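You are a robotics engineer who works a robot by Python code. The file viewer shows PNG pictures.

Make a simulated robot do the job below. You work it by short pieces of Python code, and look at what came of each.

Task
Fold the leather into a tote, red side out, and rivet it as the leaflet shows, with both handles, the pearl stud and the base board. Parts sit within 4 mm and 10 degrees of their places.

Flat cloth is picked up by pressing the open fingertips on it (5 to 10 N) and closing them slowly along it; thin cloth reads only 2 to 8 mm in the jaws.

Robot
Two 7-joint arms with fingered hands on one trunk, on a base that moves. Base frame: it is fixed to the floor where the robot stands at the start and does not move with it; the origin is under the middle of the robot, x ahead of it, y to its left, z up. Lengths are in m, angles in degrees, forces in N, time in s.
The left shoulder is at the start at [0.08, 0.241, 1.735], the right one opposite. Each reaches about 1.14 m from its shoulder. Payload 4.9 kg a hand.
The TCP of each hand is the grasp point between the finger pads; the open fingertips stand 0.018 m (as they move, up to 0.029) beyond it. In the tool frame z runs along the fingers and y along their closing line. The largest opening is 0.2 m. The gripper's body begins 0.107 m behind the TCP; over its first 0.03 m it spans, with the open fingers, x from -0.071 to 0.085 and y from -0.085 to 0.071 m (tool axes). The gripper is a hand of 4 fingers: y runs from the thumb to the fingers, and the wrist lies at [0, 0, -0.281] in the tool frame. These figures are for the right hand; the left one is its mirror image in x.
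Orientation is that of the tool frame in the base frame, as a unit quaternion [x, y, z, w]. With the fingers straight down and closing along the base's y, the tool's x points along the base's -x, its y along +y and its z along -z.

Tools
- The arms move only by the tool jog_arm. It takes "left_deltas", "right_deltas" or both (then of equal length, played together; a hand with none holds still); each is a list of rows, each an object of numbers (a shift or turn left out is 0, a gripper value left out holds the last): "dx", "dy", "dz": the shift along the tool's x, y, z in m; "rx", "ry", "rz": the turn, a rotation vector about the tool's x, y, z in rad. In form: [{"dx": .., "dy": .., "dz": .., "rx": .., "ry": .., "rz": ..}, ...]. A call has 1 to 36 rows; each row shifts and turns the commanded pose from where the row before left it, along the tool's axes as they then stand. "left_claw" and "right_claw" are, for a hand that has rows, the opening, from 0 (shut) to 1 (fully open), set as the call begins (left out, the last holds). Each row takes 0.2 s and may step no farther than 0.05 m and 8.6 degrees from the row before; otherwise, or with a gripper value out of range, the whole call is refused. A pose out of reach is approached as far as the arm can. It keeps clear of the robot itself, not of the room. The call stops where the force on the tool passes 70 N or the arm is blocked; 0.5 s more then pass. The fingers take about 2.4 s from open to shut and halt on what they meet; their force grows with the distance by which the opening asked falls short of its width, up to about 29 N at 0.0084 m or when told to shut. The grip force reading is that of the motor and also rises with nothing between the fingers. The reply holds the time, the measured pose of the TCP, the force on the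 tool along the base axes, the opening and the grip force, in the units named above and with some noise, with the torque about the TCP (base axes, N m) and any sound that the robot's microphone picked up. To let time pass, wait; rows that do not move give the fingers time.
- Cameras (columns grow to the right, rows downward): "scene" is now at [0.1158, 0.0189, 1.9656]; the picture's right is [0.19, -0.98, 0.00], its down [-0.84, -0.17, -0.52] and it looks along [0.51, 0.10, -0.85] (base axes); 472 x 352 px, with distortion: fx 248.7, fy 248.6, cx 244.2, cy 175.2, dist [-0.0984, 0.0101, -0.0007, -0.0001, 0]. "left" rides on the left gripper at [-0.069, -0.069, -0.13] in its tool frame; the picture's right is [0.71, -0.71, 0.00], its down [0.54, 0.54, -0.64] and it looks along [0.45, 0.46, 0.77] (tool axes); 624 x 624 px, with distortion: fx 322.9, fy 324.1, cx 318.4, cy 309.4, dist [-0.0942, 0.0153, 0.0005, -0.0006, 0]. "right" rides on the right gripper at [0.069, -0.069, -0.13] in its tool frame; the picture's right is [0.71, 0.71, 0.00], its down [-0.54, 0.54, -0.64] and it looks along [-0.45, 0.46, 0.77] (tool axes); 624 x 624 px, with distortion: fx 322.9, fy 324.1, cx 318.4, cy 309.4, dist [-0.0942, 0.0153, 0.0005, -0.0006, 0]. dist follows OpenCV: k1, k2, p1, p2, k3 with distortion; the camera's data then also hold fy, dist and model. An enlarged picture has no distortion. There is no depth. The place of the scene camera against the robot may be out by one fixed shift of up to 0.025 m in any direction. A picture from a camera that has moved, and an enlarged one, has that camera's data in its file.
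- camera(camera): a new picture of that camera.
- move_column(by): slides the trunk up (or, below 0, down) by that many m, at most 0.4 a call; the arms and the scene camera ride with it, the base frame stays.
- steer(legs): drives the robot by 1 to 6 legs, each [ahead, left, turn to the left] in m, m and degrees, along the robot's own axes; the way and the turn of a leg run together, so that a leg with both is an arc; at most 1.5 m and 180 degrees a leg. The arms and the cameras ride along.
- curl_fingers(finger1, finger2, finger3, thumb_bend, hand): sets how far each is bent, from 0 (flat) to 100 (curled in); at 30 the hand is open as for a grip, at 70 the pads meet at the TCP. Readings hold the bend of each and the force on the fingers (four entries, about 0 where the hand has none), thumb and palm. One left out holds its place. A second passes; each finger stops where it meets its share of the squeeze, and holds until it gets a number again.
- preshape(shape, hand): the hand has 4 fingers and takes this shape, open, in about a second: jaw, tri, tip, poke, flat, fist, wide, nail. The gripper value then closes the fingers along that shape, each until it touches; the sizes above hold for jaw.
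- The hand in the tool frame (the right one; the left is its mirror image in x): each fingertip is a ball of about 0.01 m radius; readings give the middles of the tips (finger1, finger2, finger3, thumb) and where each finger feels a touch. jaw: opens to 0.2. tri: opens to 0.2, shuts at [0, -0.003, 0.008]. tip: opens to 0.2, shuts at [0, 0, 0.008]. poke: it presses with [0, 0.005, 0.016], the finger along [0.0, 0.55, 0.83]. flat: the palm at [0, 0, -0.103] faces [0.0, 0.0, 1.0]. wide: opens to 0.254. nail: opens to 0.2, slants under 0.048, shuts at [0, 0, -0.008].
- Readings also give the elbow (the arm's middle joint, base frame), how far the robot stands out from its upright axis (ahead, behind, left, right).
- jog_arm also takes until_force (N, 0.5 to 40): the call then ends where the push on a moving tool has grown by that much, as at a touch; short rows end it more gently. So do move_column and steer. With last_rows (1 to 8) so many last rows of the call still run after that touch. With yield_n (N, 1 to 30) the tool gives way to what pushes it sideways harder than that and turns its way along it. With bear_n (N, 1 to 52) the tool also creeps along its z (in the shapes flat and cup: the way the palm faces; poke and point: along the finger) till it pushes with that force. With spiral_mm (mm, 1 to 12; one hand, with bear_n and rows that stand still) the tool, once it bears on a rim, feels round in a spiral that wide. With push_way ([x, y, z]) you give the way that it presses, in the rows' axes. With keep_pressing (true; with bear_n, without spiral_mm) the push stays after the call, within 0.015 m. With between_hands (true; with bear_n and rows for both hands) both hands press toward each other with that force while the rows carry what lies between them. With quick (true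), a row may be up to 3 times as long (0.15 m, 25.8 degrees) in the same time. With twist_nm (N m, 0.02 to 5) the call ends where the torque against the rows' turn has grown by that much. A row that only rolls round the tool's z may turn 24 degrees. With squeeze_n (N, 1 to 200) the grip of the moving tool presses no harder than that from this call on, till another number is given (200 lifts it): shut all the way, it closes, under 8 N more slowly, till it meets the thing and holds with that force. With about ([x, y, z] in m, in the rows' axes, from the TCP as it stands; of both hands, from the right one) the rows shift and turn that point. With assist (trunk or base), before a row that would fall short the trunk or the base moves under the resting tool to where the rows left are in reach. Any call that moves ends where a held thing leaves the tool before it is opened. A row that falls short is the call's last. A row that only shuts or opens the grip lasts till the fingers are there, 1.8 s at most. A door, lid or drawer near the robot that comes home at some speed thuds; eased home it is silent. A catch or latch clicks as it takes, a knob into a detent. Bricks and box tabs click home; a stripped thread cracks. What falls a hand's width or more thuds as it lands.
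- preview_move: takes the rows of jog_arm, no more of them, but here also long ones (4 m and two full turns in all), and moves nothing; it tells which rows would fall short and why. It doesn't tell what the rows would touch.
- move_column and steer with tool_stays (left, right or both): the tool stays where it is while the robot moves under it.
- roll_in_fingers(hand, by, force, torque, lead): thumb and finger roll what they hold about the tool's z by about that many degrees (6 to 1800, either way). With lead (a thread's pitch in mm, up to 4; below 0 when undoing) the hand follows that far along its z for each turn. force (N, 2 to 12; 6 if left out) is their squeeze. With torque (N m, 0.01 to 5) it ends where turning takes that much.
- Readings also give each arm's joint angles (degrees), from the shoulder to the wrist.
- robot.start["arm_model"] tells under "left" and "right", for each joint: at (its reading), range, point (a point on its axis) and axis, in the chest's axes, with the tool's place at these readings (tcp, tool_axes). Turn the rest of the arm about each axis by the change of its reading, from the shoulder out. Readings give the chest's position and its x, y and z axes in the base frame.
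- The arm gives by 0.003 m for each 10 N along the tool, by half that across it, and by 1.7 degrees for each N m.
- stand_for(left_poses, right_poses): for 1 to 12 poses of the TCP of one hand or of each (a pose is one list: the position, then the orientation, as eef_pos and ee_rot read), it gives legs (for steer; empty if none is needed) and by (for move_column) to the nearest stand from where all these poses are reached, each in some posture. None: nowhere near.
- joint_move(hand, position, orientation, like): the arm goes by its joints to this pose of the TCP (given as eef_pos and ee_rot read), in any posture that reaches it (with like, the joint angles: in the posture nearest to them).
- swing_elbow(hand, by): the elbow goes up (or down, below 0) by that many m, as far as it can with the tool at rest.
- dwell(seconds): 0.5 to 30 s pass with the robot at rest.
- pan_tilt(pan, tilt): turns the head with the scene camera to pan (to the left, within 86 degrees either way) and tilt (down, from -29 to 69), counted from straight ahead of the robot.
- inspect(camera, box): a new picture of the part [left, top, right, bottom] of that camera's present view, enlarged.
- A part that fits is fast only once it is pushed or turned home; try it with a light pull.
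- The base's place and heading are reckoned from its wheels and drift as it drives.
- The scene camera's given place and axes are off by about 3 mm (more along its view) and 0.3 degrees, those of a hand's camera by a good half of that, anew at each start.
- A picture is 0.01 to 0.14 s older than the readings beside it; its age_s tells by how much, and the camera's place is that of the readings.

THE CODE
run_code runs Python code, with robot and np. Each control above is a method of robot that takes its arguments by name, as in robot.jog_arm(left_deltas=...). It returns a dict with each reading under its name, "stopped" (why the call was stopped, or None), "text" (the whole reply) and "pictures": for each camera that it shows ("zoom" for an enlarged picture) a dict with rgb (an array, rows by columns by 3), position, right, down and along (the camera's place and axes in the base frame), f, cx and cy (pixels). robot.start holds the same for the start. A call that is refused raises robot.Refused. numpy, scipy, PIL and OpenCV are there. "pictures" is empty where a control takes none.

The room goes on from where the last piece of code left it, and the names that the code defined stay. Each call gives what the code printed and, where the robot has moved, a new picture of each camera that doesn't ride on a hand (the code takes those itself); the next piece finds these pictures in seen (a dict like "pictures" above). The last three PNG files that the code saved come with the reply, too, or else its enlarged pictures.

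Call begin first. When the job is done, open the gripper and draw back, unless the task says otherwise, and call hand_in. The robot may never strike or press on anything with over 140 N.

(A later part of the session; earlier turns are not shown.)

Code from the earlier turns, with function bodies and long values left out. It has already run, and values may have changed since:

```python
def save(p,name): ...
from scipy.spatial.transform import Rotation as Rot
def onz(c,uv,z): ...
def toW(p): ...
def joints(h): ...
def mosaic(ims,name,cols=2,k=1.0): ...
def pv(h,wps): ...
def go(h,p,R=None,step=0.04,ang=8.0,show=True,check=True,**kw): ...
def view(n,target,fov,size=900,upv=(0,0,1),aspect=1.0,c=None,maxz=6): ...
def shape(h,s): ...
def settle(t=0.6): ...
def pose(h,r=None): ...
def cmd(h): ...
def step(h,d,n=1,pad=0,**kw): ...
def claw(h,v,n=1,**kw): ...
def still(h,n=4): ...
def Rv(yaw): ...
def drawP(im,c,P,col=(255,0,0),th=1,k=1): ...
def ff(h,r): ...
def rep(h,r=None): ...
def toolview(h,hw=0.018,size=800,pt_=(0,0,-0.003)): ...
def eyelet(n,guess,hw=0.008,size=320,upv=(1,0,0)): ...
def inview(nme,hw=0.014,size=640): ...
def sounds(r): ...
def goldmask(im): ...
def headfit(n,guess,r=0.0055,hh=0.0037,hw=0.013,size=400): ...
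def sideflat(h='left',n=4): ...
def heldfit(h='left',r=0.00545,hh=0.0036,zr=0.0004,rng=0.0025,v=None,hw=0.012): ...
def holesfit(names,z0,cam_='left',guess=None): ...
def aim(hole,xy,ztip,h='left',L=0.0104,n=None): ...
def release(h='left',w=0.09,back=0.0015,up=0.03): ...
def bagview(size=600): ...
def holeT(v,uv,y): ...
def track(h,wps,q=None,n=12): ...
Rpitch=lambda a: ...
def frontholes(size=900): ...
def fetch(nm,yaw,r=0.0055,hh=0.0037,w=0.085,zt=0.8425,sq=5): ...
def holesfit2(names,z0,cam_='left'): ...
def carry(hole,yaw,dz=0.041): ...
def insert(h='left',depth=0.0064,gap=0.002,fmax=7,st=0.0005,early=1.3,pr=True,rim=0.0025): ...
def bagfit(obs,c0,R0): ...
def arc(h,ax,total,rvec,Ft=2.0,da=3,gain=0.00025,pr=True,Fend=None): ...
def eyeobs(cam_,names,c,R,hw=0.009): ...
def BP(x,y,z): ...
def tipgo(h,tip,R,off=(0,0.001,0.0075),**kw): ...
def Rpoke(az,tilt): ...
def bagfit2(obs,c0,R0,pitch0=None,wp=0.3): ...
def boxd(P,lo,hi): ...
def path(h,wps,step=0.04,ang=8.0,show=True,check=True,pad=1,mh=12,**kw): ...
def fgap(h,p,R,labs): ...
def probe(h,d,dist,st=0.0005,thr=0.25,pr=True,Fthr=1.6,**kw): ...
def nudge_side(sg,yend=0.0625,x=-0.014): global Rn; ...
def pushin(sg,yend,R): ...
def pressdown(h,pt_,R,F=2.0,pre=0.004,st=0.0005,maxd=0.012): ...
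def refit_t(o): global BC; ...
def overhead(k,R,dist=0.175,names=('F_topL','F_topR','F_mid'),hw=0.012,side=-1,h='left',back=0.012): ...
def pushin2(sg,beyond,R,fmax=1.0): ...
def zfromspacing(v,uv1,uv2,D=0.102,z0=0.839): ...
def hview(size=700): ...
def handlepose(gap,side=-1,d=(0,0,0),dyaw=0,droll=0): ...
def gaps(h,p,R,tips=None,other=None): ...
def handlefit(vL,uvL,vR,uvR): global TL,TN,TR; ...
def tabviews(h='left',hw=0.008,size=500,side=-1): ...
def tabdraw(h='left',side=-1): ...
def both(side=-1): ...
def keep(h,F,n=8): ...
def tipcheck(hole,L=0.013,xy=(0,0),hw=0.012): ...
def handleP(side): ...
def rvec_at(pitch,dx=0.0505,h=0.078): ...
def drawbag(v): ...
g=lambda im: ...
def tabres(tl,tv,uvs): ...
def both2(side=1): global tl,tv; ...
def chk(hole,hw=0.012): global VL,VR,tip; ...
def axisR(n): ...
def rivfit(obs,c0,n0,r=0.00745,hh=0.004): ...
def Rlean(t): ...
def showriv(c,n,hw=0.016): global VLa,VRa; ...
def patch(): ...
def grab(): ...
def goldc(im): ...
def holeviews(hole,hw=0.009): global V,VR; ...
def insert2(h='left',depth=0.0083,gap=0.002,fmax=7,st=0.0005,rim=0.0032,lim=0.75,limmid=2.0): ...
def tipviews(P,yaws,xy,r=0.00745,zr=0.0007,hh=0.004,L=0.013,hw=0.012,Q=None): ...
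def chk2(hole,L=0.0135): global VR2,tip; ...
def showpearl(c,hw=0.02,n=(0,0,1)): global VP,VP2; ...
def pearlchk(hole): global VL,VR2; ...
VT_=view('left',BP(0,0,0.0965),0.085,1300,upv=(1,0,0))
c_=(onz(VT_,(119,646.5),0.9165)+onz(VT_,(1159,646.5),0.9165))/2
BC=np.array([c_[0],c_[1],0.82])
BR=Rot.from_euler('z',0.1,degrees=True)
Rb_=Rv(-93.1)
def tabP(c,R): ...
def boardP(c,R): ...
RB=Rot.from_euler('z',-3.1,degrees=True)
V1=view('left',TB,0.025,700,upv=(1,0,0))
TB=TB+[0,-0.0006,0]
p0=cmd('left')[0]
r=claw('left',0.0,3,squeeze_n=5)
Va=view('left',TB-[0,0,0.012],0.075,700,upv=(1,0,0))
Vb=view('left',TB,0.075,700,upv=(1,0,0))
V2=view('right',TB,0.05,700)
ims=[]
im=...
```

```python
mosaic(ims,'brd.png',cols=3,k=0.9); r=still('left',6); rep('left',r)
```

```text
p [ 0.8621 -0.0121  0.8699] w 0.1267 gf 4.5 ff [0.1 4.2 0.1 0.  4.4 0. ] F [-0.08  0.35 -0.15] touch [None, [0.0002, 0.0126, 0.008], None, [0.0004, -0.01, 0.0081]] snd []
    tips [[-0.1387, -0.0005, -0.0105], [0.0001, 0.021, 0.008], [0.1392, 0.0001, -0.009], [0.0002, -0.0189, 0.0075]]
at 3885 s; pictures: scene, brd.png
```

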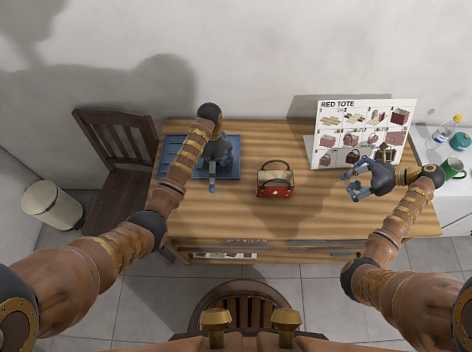

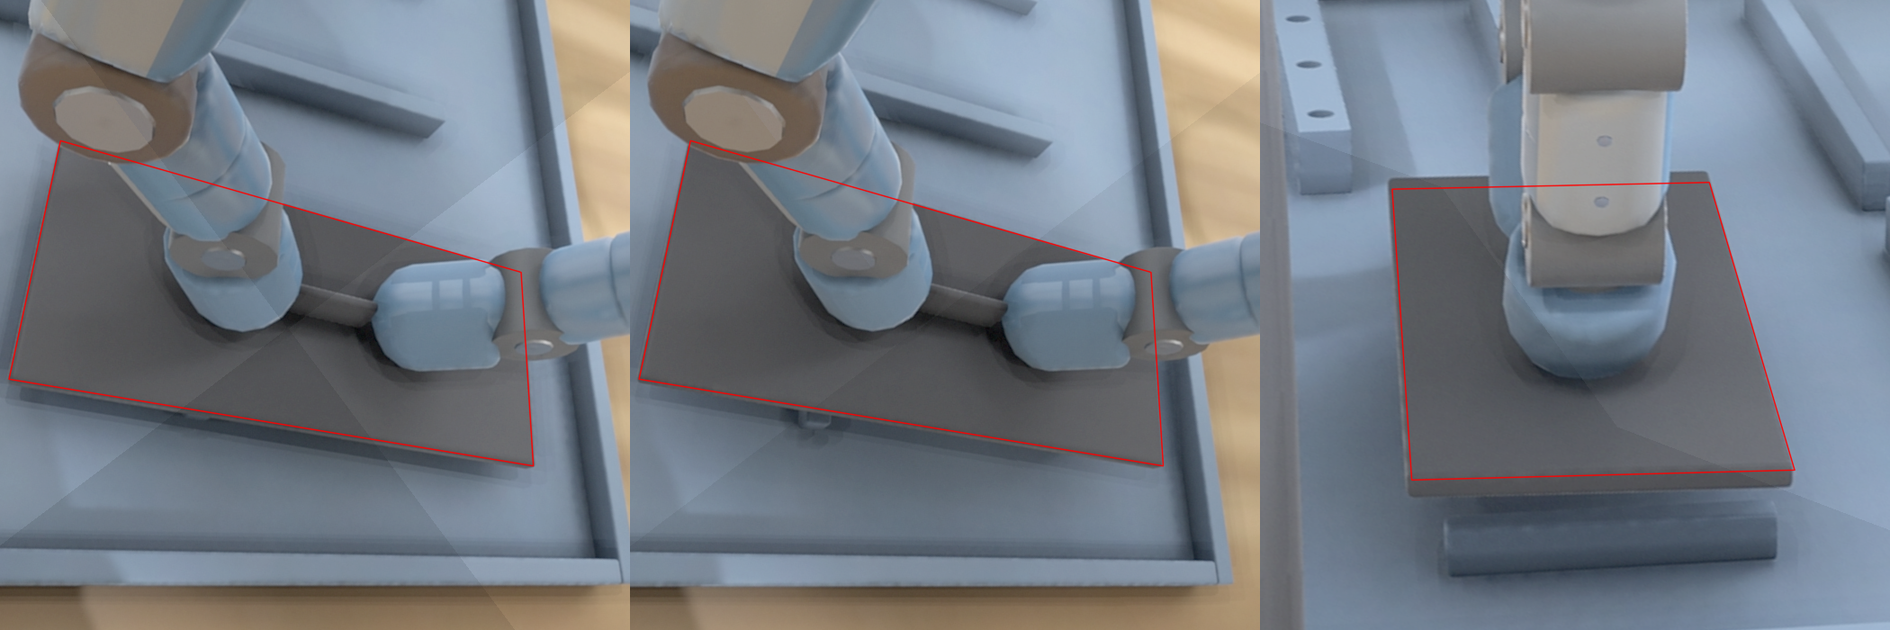

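```python
p,R=pose('left'); BT=R.inv().apply(boardP(TB+[0,0,0.012-0.0123],RB)-p); print(np.round(BT,4))
bc=BT[:4].mean(0); Rin=BR*RB.inv()*R
tgt=lambda zb: np.array([BC[0],BC[1],zb])-Rin.apply(bc)
wps=[((p[0],p[1],1.018),R),(tgt(0.997),Rin)]
print(pv('left',wps).split('\n')[0])
path('left',wps,step=0.015,show=False); settle(0.6); rep('left')
def boardchk(name='brd.png'):
    global V1,V2
    p,R=pose('left'); Pb=p+R.apply(BT); c=Pb[:4].mean(0)
    V1=view('left',(c+BP(0,0,0.0965))/2,0.09,900,upv=(1,0,0)); V2=view('right',BP(0,0,0.125),0.085,900); ims=[]
    rim=BC+BR.apply(np.array([[-0.0322,-0.068,0.0965],[0.0322,-0.068,0.0965],[0.0322,0.068,0.0965],[-0.0322,0.068,0.0965],[-0.0322,-0.068,0.0965]]))
    for v in (V1,V2):
        im=(255*(v['rgb']/255.)**0.7).astype(np.uint8); drawP(im,v,Pb,(255,0,0)); drawP(im,v,rim,(0,255,0)); ims.append(im)
    mosaic(ims,name); print('board-bag',np.round((c-BC)*1000,1))
boardchk('b1.png')
```

```text
[[-0.0279  0.0639  0.0211]
 [ 0.0273  0.0639  0.0211]
 [ 0.0272 -0.0633  0.0213]
 [-0.028  -0.0633  0.0212]
 [-0.0279  0.0639  0.0211]]
every row is in reach
p [ 0.7641 -0.2481  1.0177] w 0.1267 gf 4.1 ff [0.  4.3 0.  0.1 4.5 0. ] F [-0.11 -0.24 -0.34] touch [None, [0.0, 0.0128, 0.0074], None, [0.0001, -0.0111, 0.0082]] snd []
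    tips [[-0.1387, -0.0005, -0.0105], [0.0001, 0.021, 0.008], [0.1392, 0.0001, -0.009], [0.0002, -0.0189, 0.0075]]
board-bag [  1.4  -0.1 176.5]
at 3892 s; pictures: scene, b1.png
```

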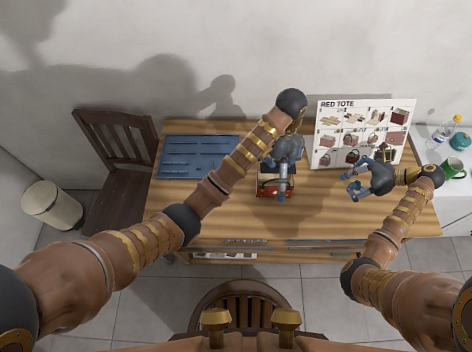

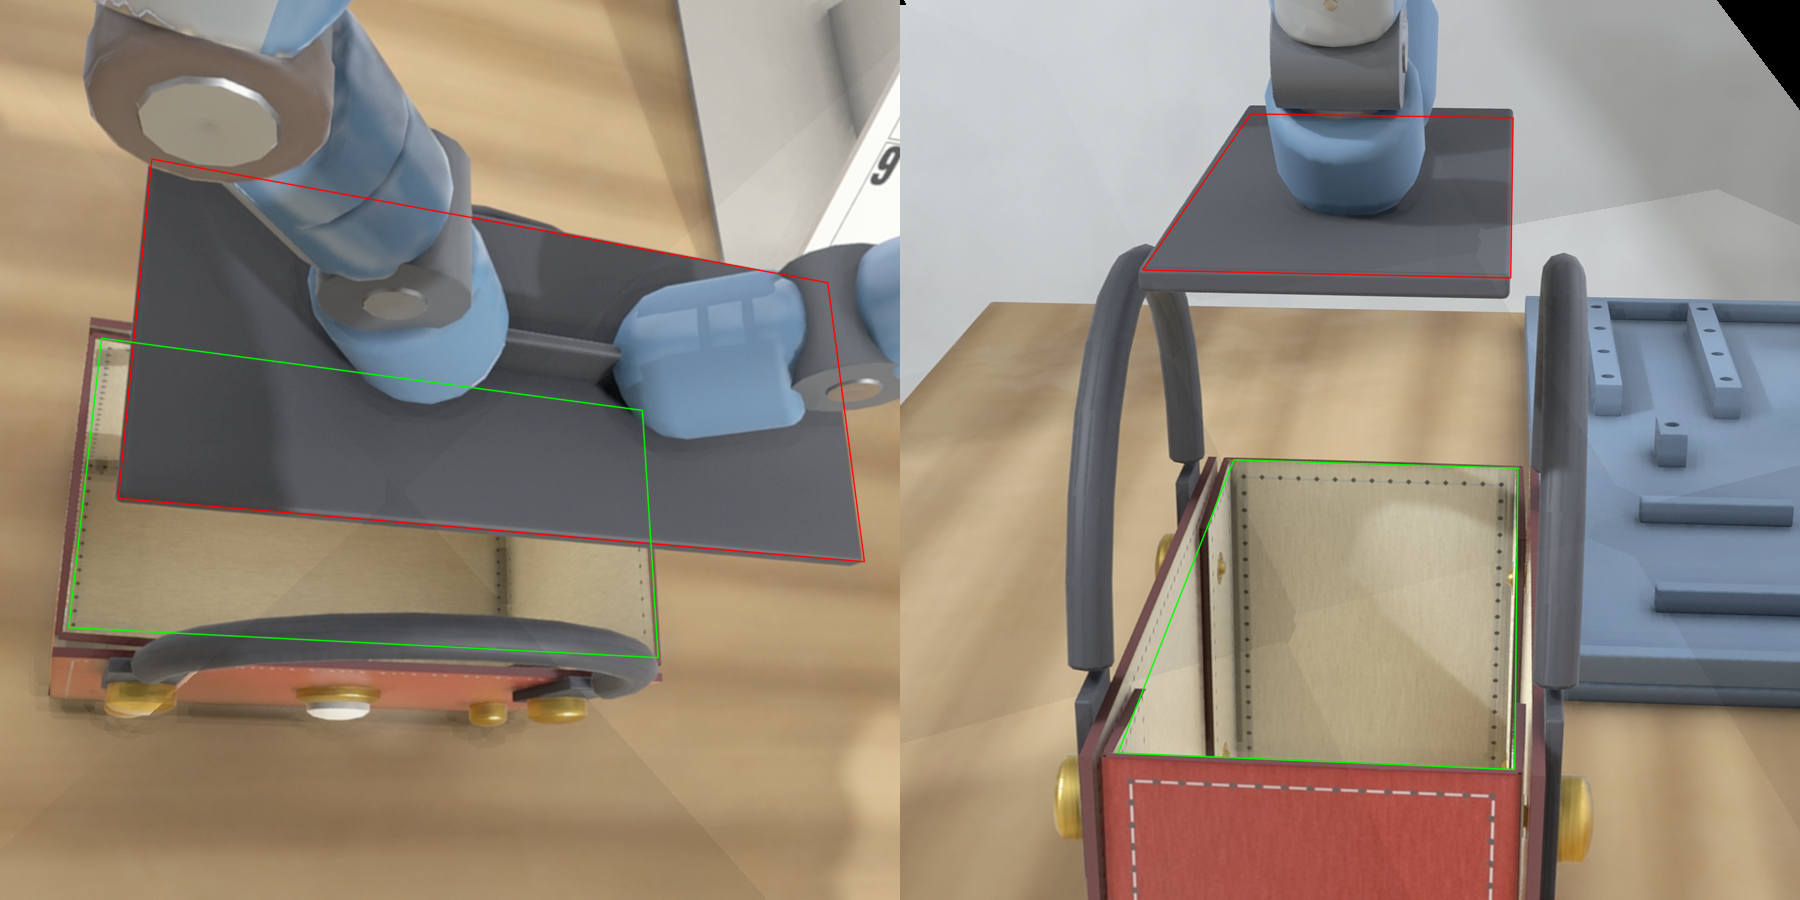

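```python
go('left',tgt(0.99),Rin,step=0.003,show=False)
go('left',tgt(0.9255),Rin,step=0.004,show=False,until_force=2.0); settle(0.6); rep('left')
boardchk('b2.png')
```

```text
p [ 0.7621 -0.2482  0.9467] w 0.1267 gf 5.0 ff [0.  4.3 0.1 0.  4.4 0.1] F [-0.    0.23 -0.39] touch [None, [0.0002, 0.0133, 0.0077], None, [-0.0006, -0.0109, 0.0081]] snd []
    tips [[-0.1387, -0.0005, -0.0105], [0.0001, 0.021, 0.008], [0.1392, 0.0001, -0.009], [0.0002, -0.0189, 0.0075]]
board-bag [ -0.6  -0.1 105.5]
at 3898 s; pictures: scene, b2.png
```

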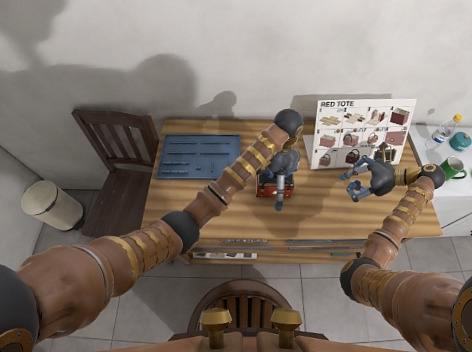

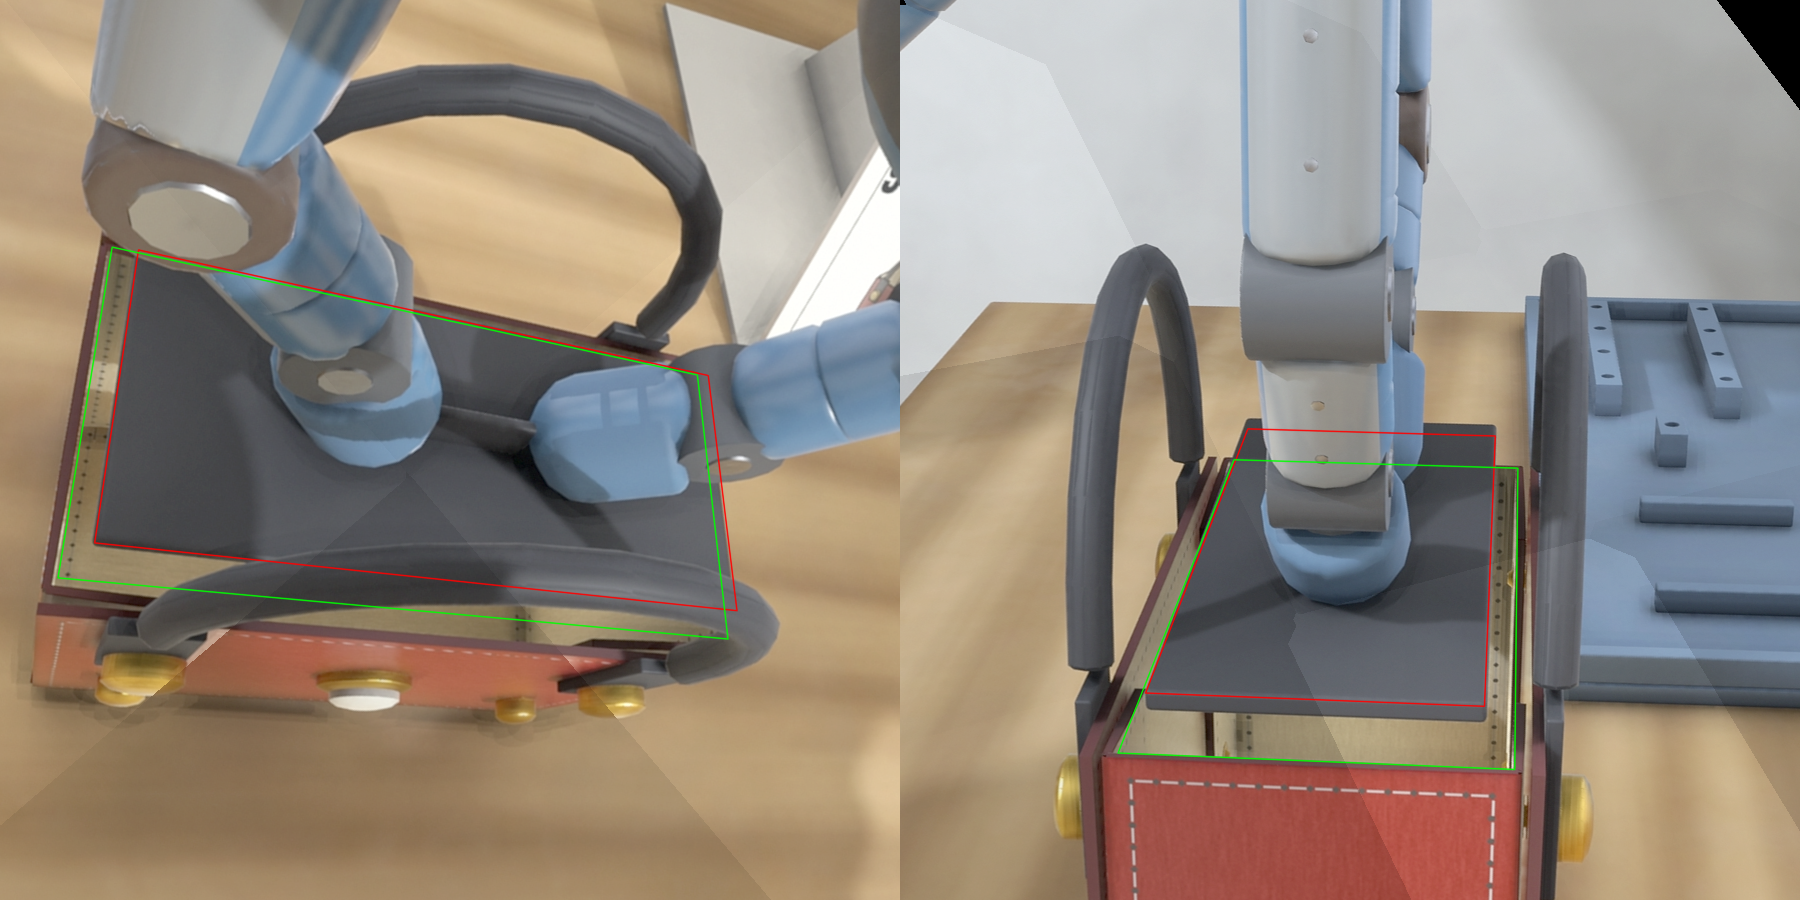

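```python
step('left',(0.0005,0,0),1,1)
r=still('left',5); F0=toW(r['left_mean force']); f0=ff('left',r)
def down(dz,n):
    for i in range(n):
        r=step('left',(0,0,-dz),2,3); F=toW(r['left_mean force'])-F0; df=ff('left',r)-f0
        if np.linalg.norm(F)>1.1 or np.abs(df).max()>0.6 or sounds(r): print('touch',np.round(cmd('left')[0],4),np.round(F,1),np.round(df,1),r.get('left_touch'),sounds(r)); return False
    return True
ok=down(0.004,13); print(ok,cmd('left')[0]); rep('left')
V2=view('right',BP(0,0,0.125),0.085,900); V1=view('left',BP(0,0,0.09),0.11,900,upv=(1,0,0))
mosaic([(255*(v['rgb']/255.)**0.7).astype(np.uint8) for v in (V1,V2)],'b3.png')
```

```text
True [ 0.7624 -0.248   0.8951]
p [ 0.7624 -0.248   0.8951] w 0.1267 gf 4.5 ff [0.  4.2 0.  0.  4.4 0. ] F [-0.56  0.3  -0.03] touch [None, [-0.0003, 0.0128, 0.0081], None, [-0.0008, -0.0118, 0.0085]] snd []
    tips [[-0.1387, -0.0005, -0.0105], [0.0001, 0.021, 0.008], [0.1392, 0.0001, -0.009], [0.0002, -0.0189, 0.0075]]
at 3915 s; pictures: scene, b3.png
```

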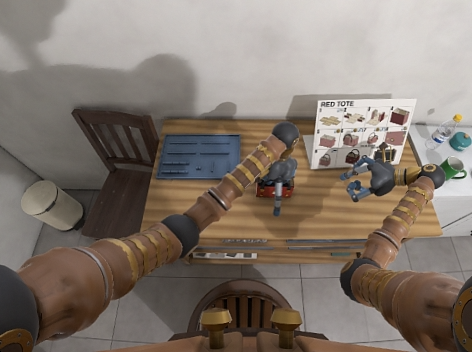

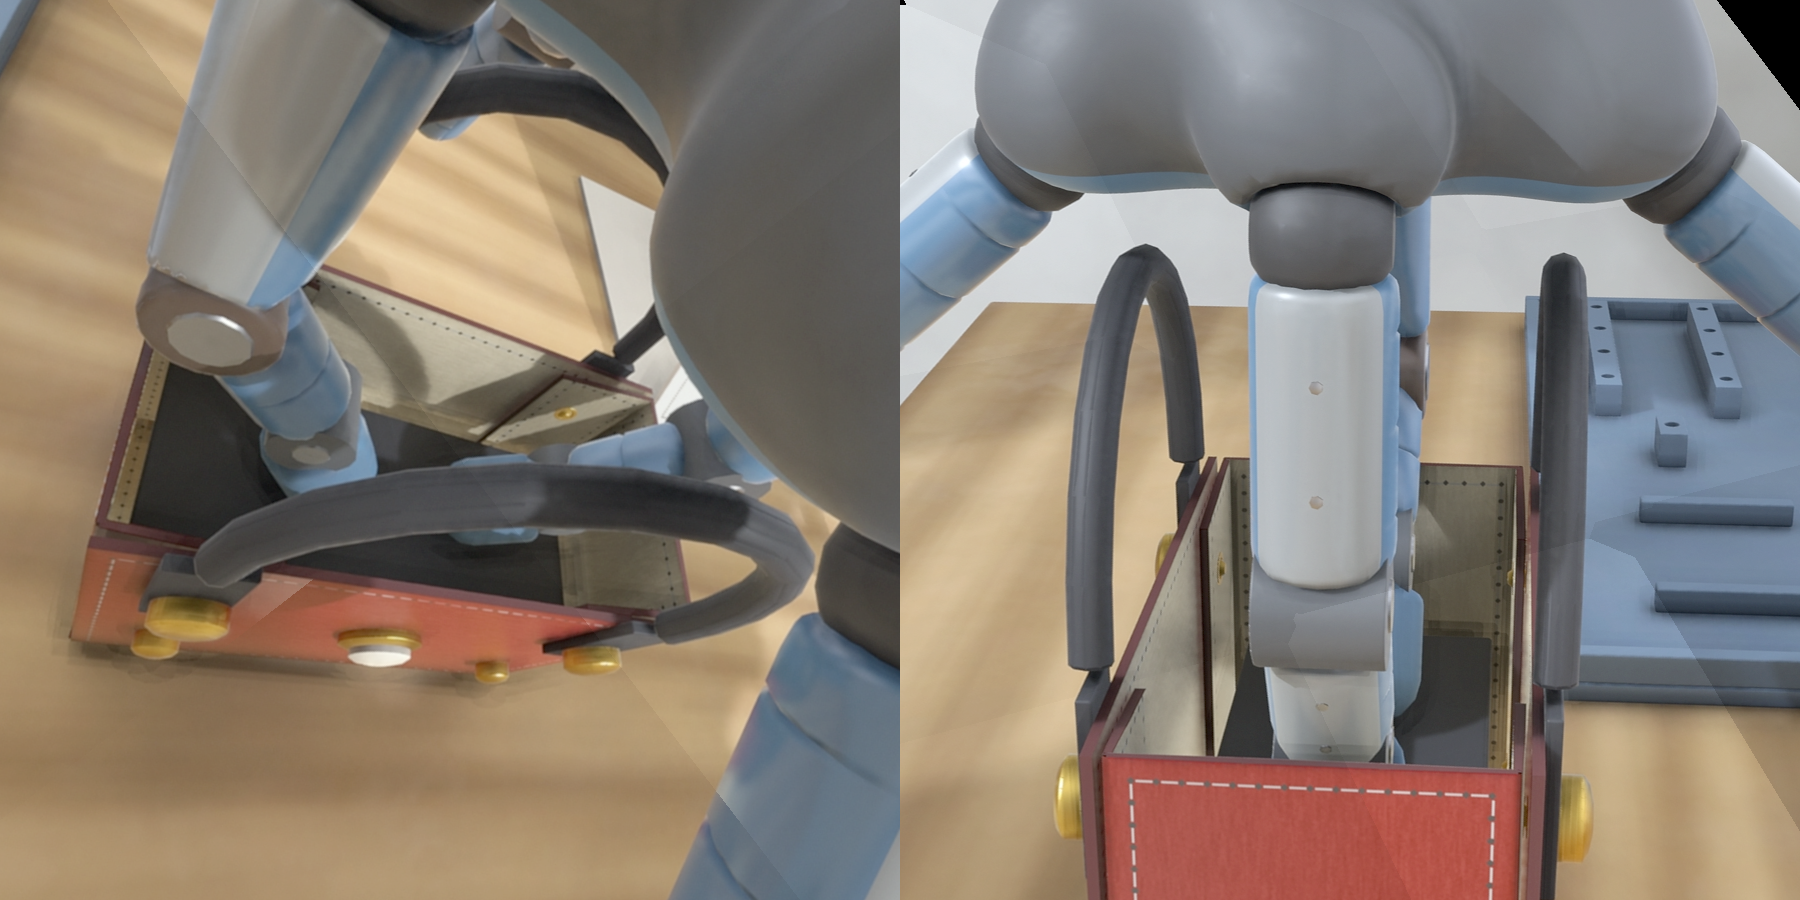

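```python
ok=down(0.0015,6); print(ok,cmd('left')[0]); rep('left')
V2=view('right',BP(0,0,0.125),0.085,900); V1=view('left',BP(0,0,0.09),0.11,900,upv=(1,0,0))
mosaic([(255*(v['rgb']/255.)**0.7).astype(np.uint8) for v in (V1,V2)],'b4.png')
```

```text
True [ 0.7624 -0.2478  0.8862]
p [ 0.7624 -0.2478  0.8862] w 0.1267 gf 4.2 ff [0.  4.4 0.1 0.  4.4 0.1] F [0.15 0.12 0.01] touch [None, [0.0001, 0.0133, 0.0076], None, [0.0003, -0.0114, 0.0084]] snd []
    tips [[-0.1387, -0.0005, -0.0105], [0.0001, 0.021, 0.008], [0.1392, 0.0001, -0.009], [0.0002, -0.0189, 0.0075]]
at 3922 s; pictures: scene, b4.png
```

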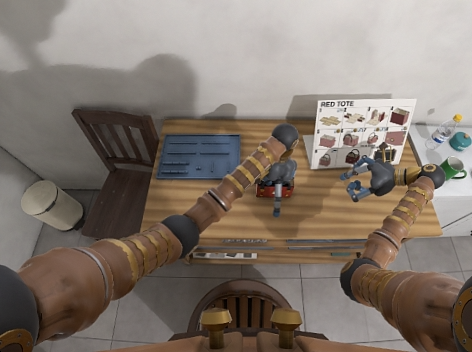

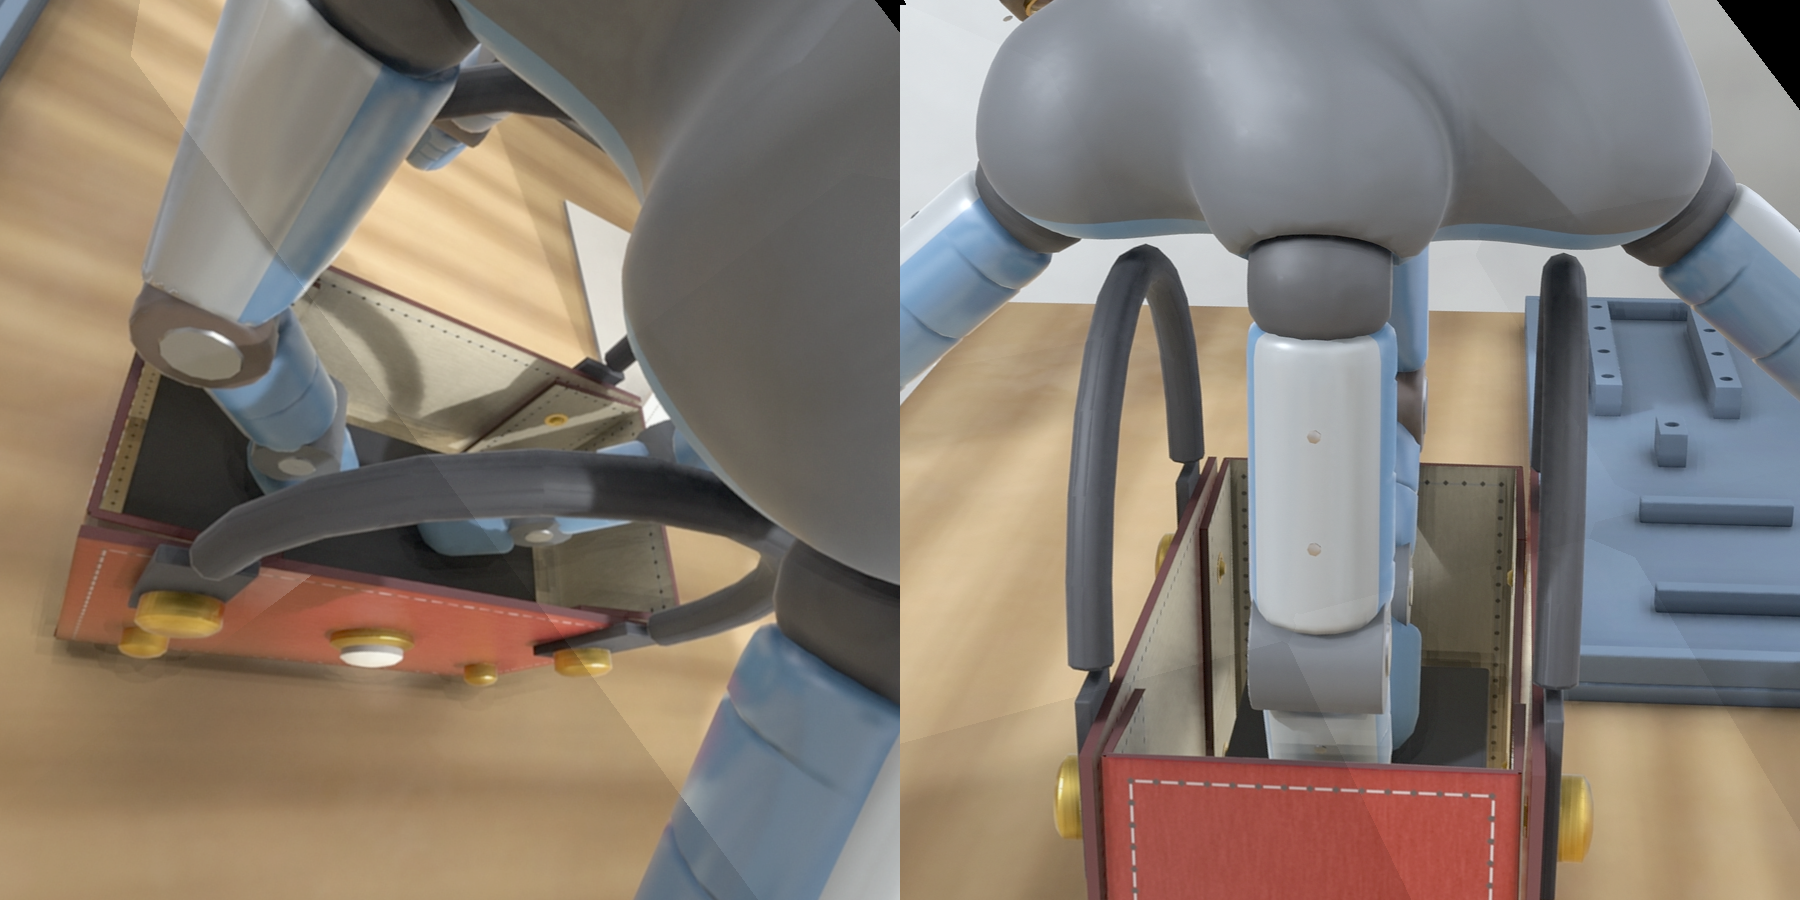

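```python
r=claw('left',0.15,4); rep('left',r)
go('left',(0.7624,-0.2478,0.93),Rin,step=0.004,show=False); go('left',(0.7624,-0.2478,1.01),Rin,step=0.01,show=False)
claw('left',0.6,2)
go('left',(0.812,-0.305,1.02),Rv(-90),step=0.02,show=False); settle(0.8)
VT_=view('left',BP(0,0,0.05),0.095,1200,upv=(1,0,0)); im=(255*(VT_['rgb']/255.)**0.7).astype(np.uint8)
drawP(im,VT_,boardP(BP(0,0,0.005),BR),(255,0,0)); mosaic([im],'b5.png',cols=1); print(VT_['position'])
```

```text
p [ 0.7624 -0.2478  0.8862] w 0.0302 gf 0.0 ff [0.1 0.  0.  0.1 0.1 0.1] F [ 0.02 -0.04 -0.01] touch None snd []
    tips [[-0.1447, 0.0002, -0.0131], [0.0006, 0.0241, 0.0079], [0.147, 0.0005, -0.0136], [0.0, -0.0248, 0.0088]]
  near: {'bag': (-36, 'thtip')}
[ 0.7417 -0.2371  1.1506]
at 3933 s; pictures: scene, b5.png
```

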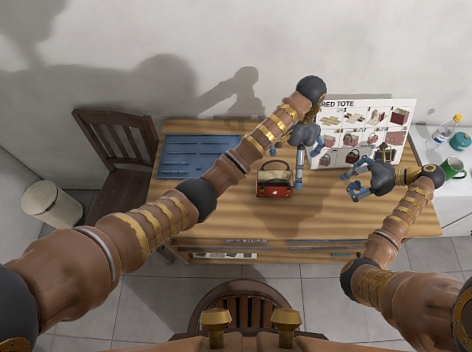

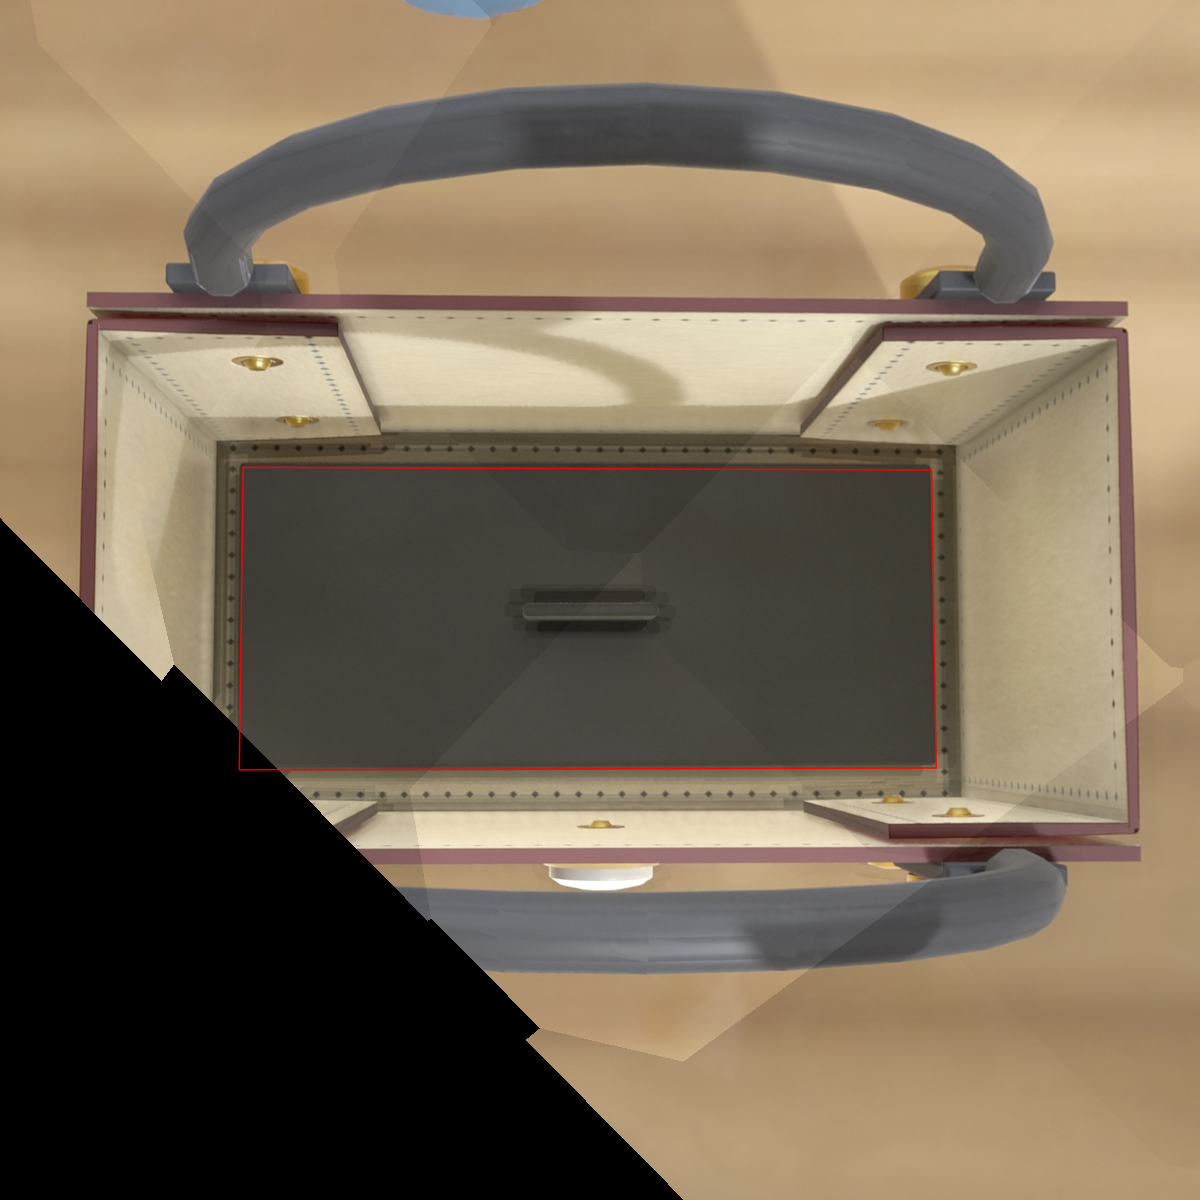

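```python
path('left',[((0.82,-0.15,1.03),Rv(-90)),((0.78,0.05,1.02),Rv(-90))],show=False)
p,R=cmd('right'); tj=[[0.11,0,0.008],[0,0.11,0.008],[-0.11,0,0.008],[0,-0.11,0.008]]
pr2=np.array([0.66,-0.56,1.06]); print(gaps('right',pr2,R,tj)); print(pv('right',[(p+[-0.02,-0.02,0.06],R),(pr2,R)]).split('\n')[0])
```

```text
{'hand': (446, 'thtip'), 'bag': (275, 'thtip'), 'hF': (261, 'thtip'), 'hB': (280, 'thtip'), 'table': (137, 'f2tip'), 'tray': (490, 'thtip'), 'leaflet': (173, 'f1tip')}
every row is in reach
at 3935 s; pictures: scene
```

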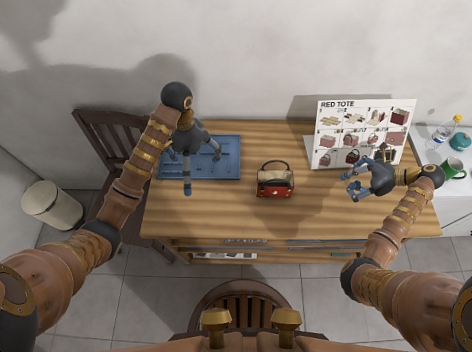

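```python
p,R=cmd('right')
path('right',[(p+[-0.02,-0.02,0.06],R),(pr2,R)],step=0.02,show=False)
shape('right','jaw'); claw('right',1.0,2,squeeze_n=200); shape('left','jaw'); claw('left',1.0,2,squeeze_n=200); settle(2.0); rep('left'); rep('right')
r=robot.inspect(camera='scene',box=[305,125,415,180]); save(r['pictures']['zoom'],'f1.png')
Vs=view('scene',BP(0,0,0.07),0.13,700); Vr=view('right',BP(0,0,0.08),0.12,700); Vl=view('left',BP(0,0,0.08),0.12,700)
mosaic([Vs['rgb'],Vr['rgb'],Vl['rgb']],'f2.png',cols=3)
```

```text
p [0.7816 0.0505 1.0194] w 0.2004 gf 0.0 ff [0.  0.  0.  0.1 0.  0. ] F [-0.01 -0.07 -0.07] touch None snd []
    tips [[-0.1102, -0.0003, 0.0076], [0.0, 0.1088, 0.008], [0.1094, -0.0003, 0.008], [0.0004, -0.1101, 0.0079]]
p [ 0.6601 -0.5594  1.0599] w 0.1995 gf 0.1 ff [0.  0.1 0.  0.  0.  0. ] F [-0.06 -0.04  0.11] touch None snd []
    tips [[0.1099, 0.0, 0.0072], [-0.0001, 0.1099, 0.0088], [-0.1099, 0.0, 0.0073], [0.0, -0.1103, 0.0069]]
at 3944 s; pictures: scene, f1.png
```

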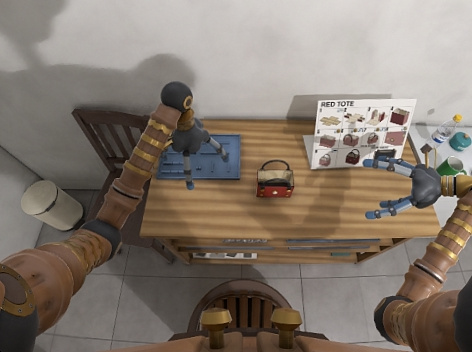

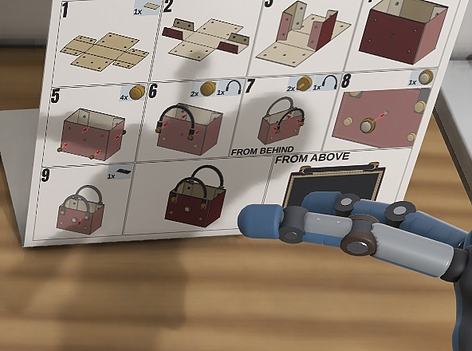

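```python
Vs=view('scene',BP(0,0,0.07),0.13,700); Vr=view('right',BP(0,0,0.08),0.12,700); Vl=view('left',BP(0,0,0.08),0.12,700)
mosaic([Vs['rgb'],Vr['rgb'],Vl['rgb']],'g2.png',cols=3,k=0.9)
Vf=view('right',(0.885,-0.64,0.87),0.22,1000); save(Vf,'g3.png')
```

```text
at 3944 s; pictures: g2.png, g3.png
```

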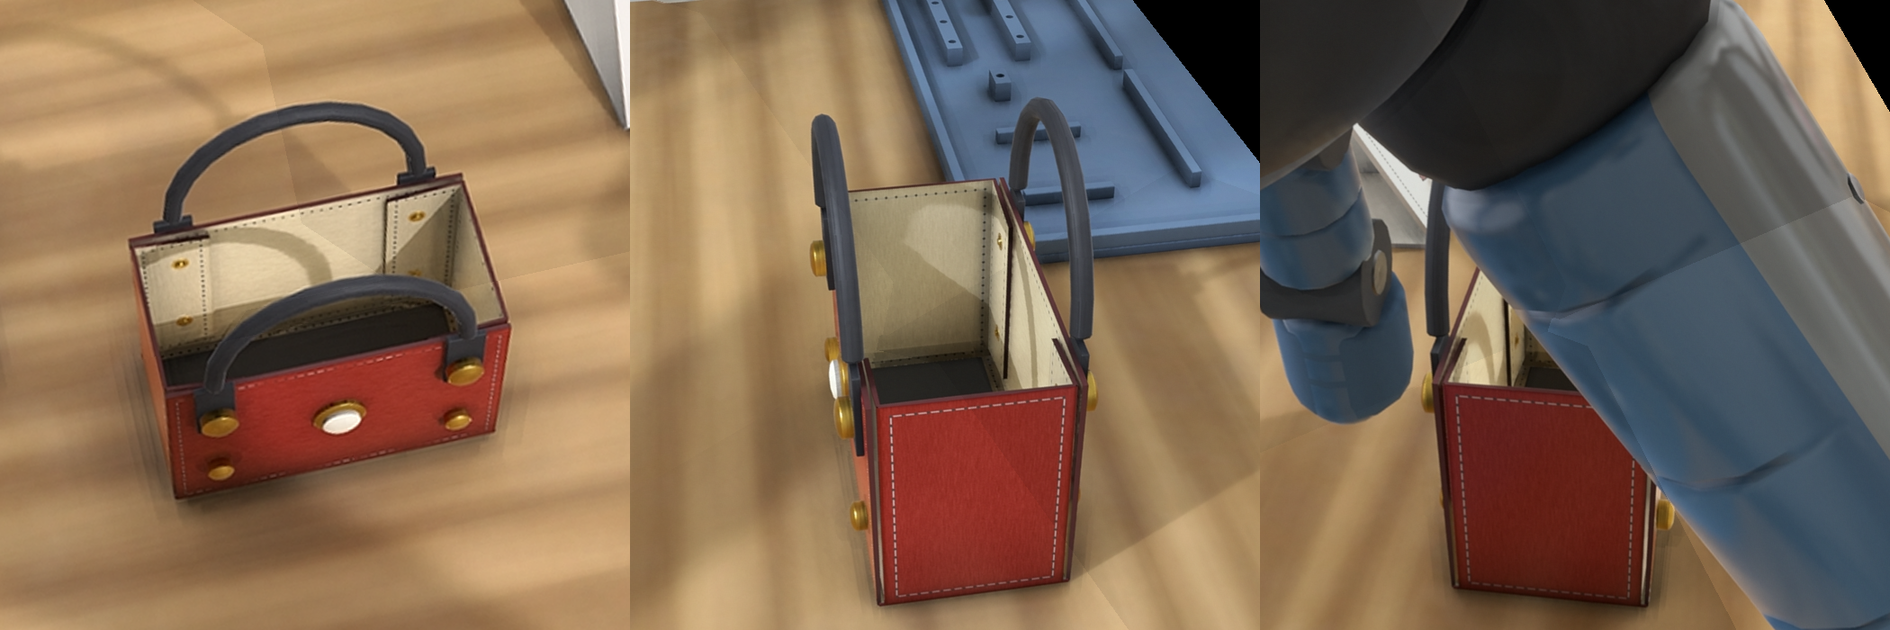

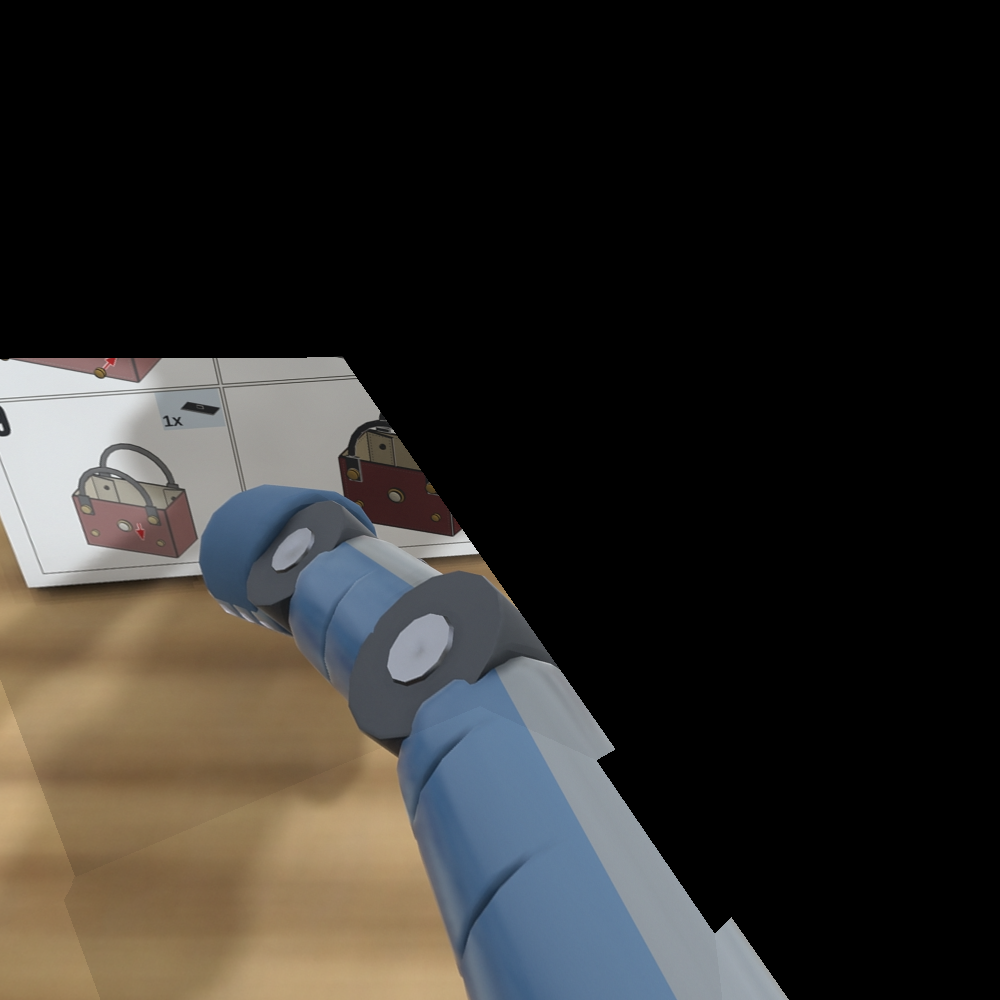

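Request:
hand_in()

```text
Handed in.
```

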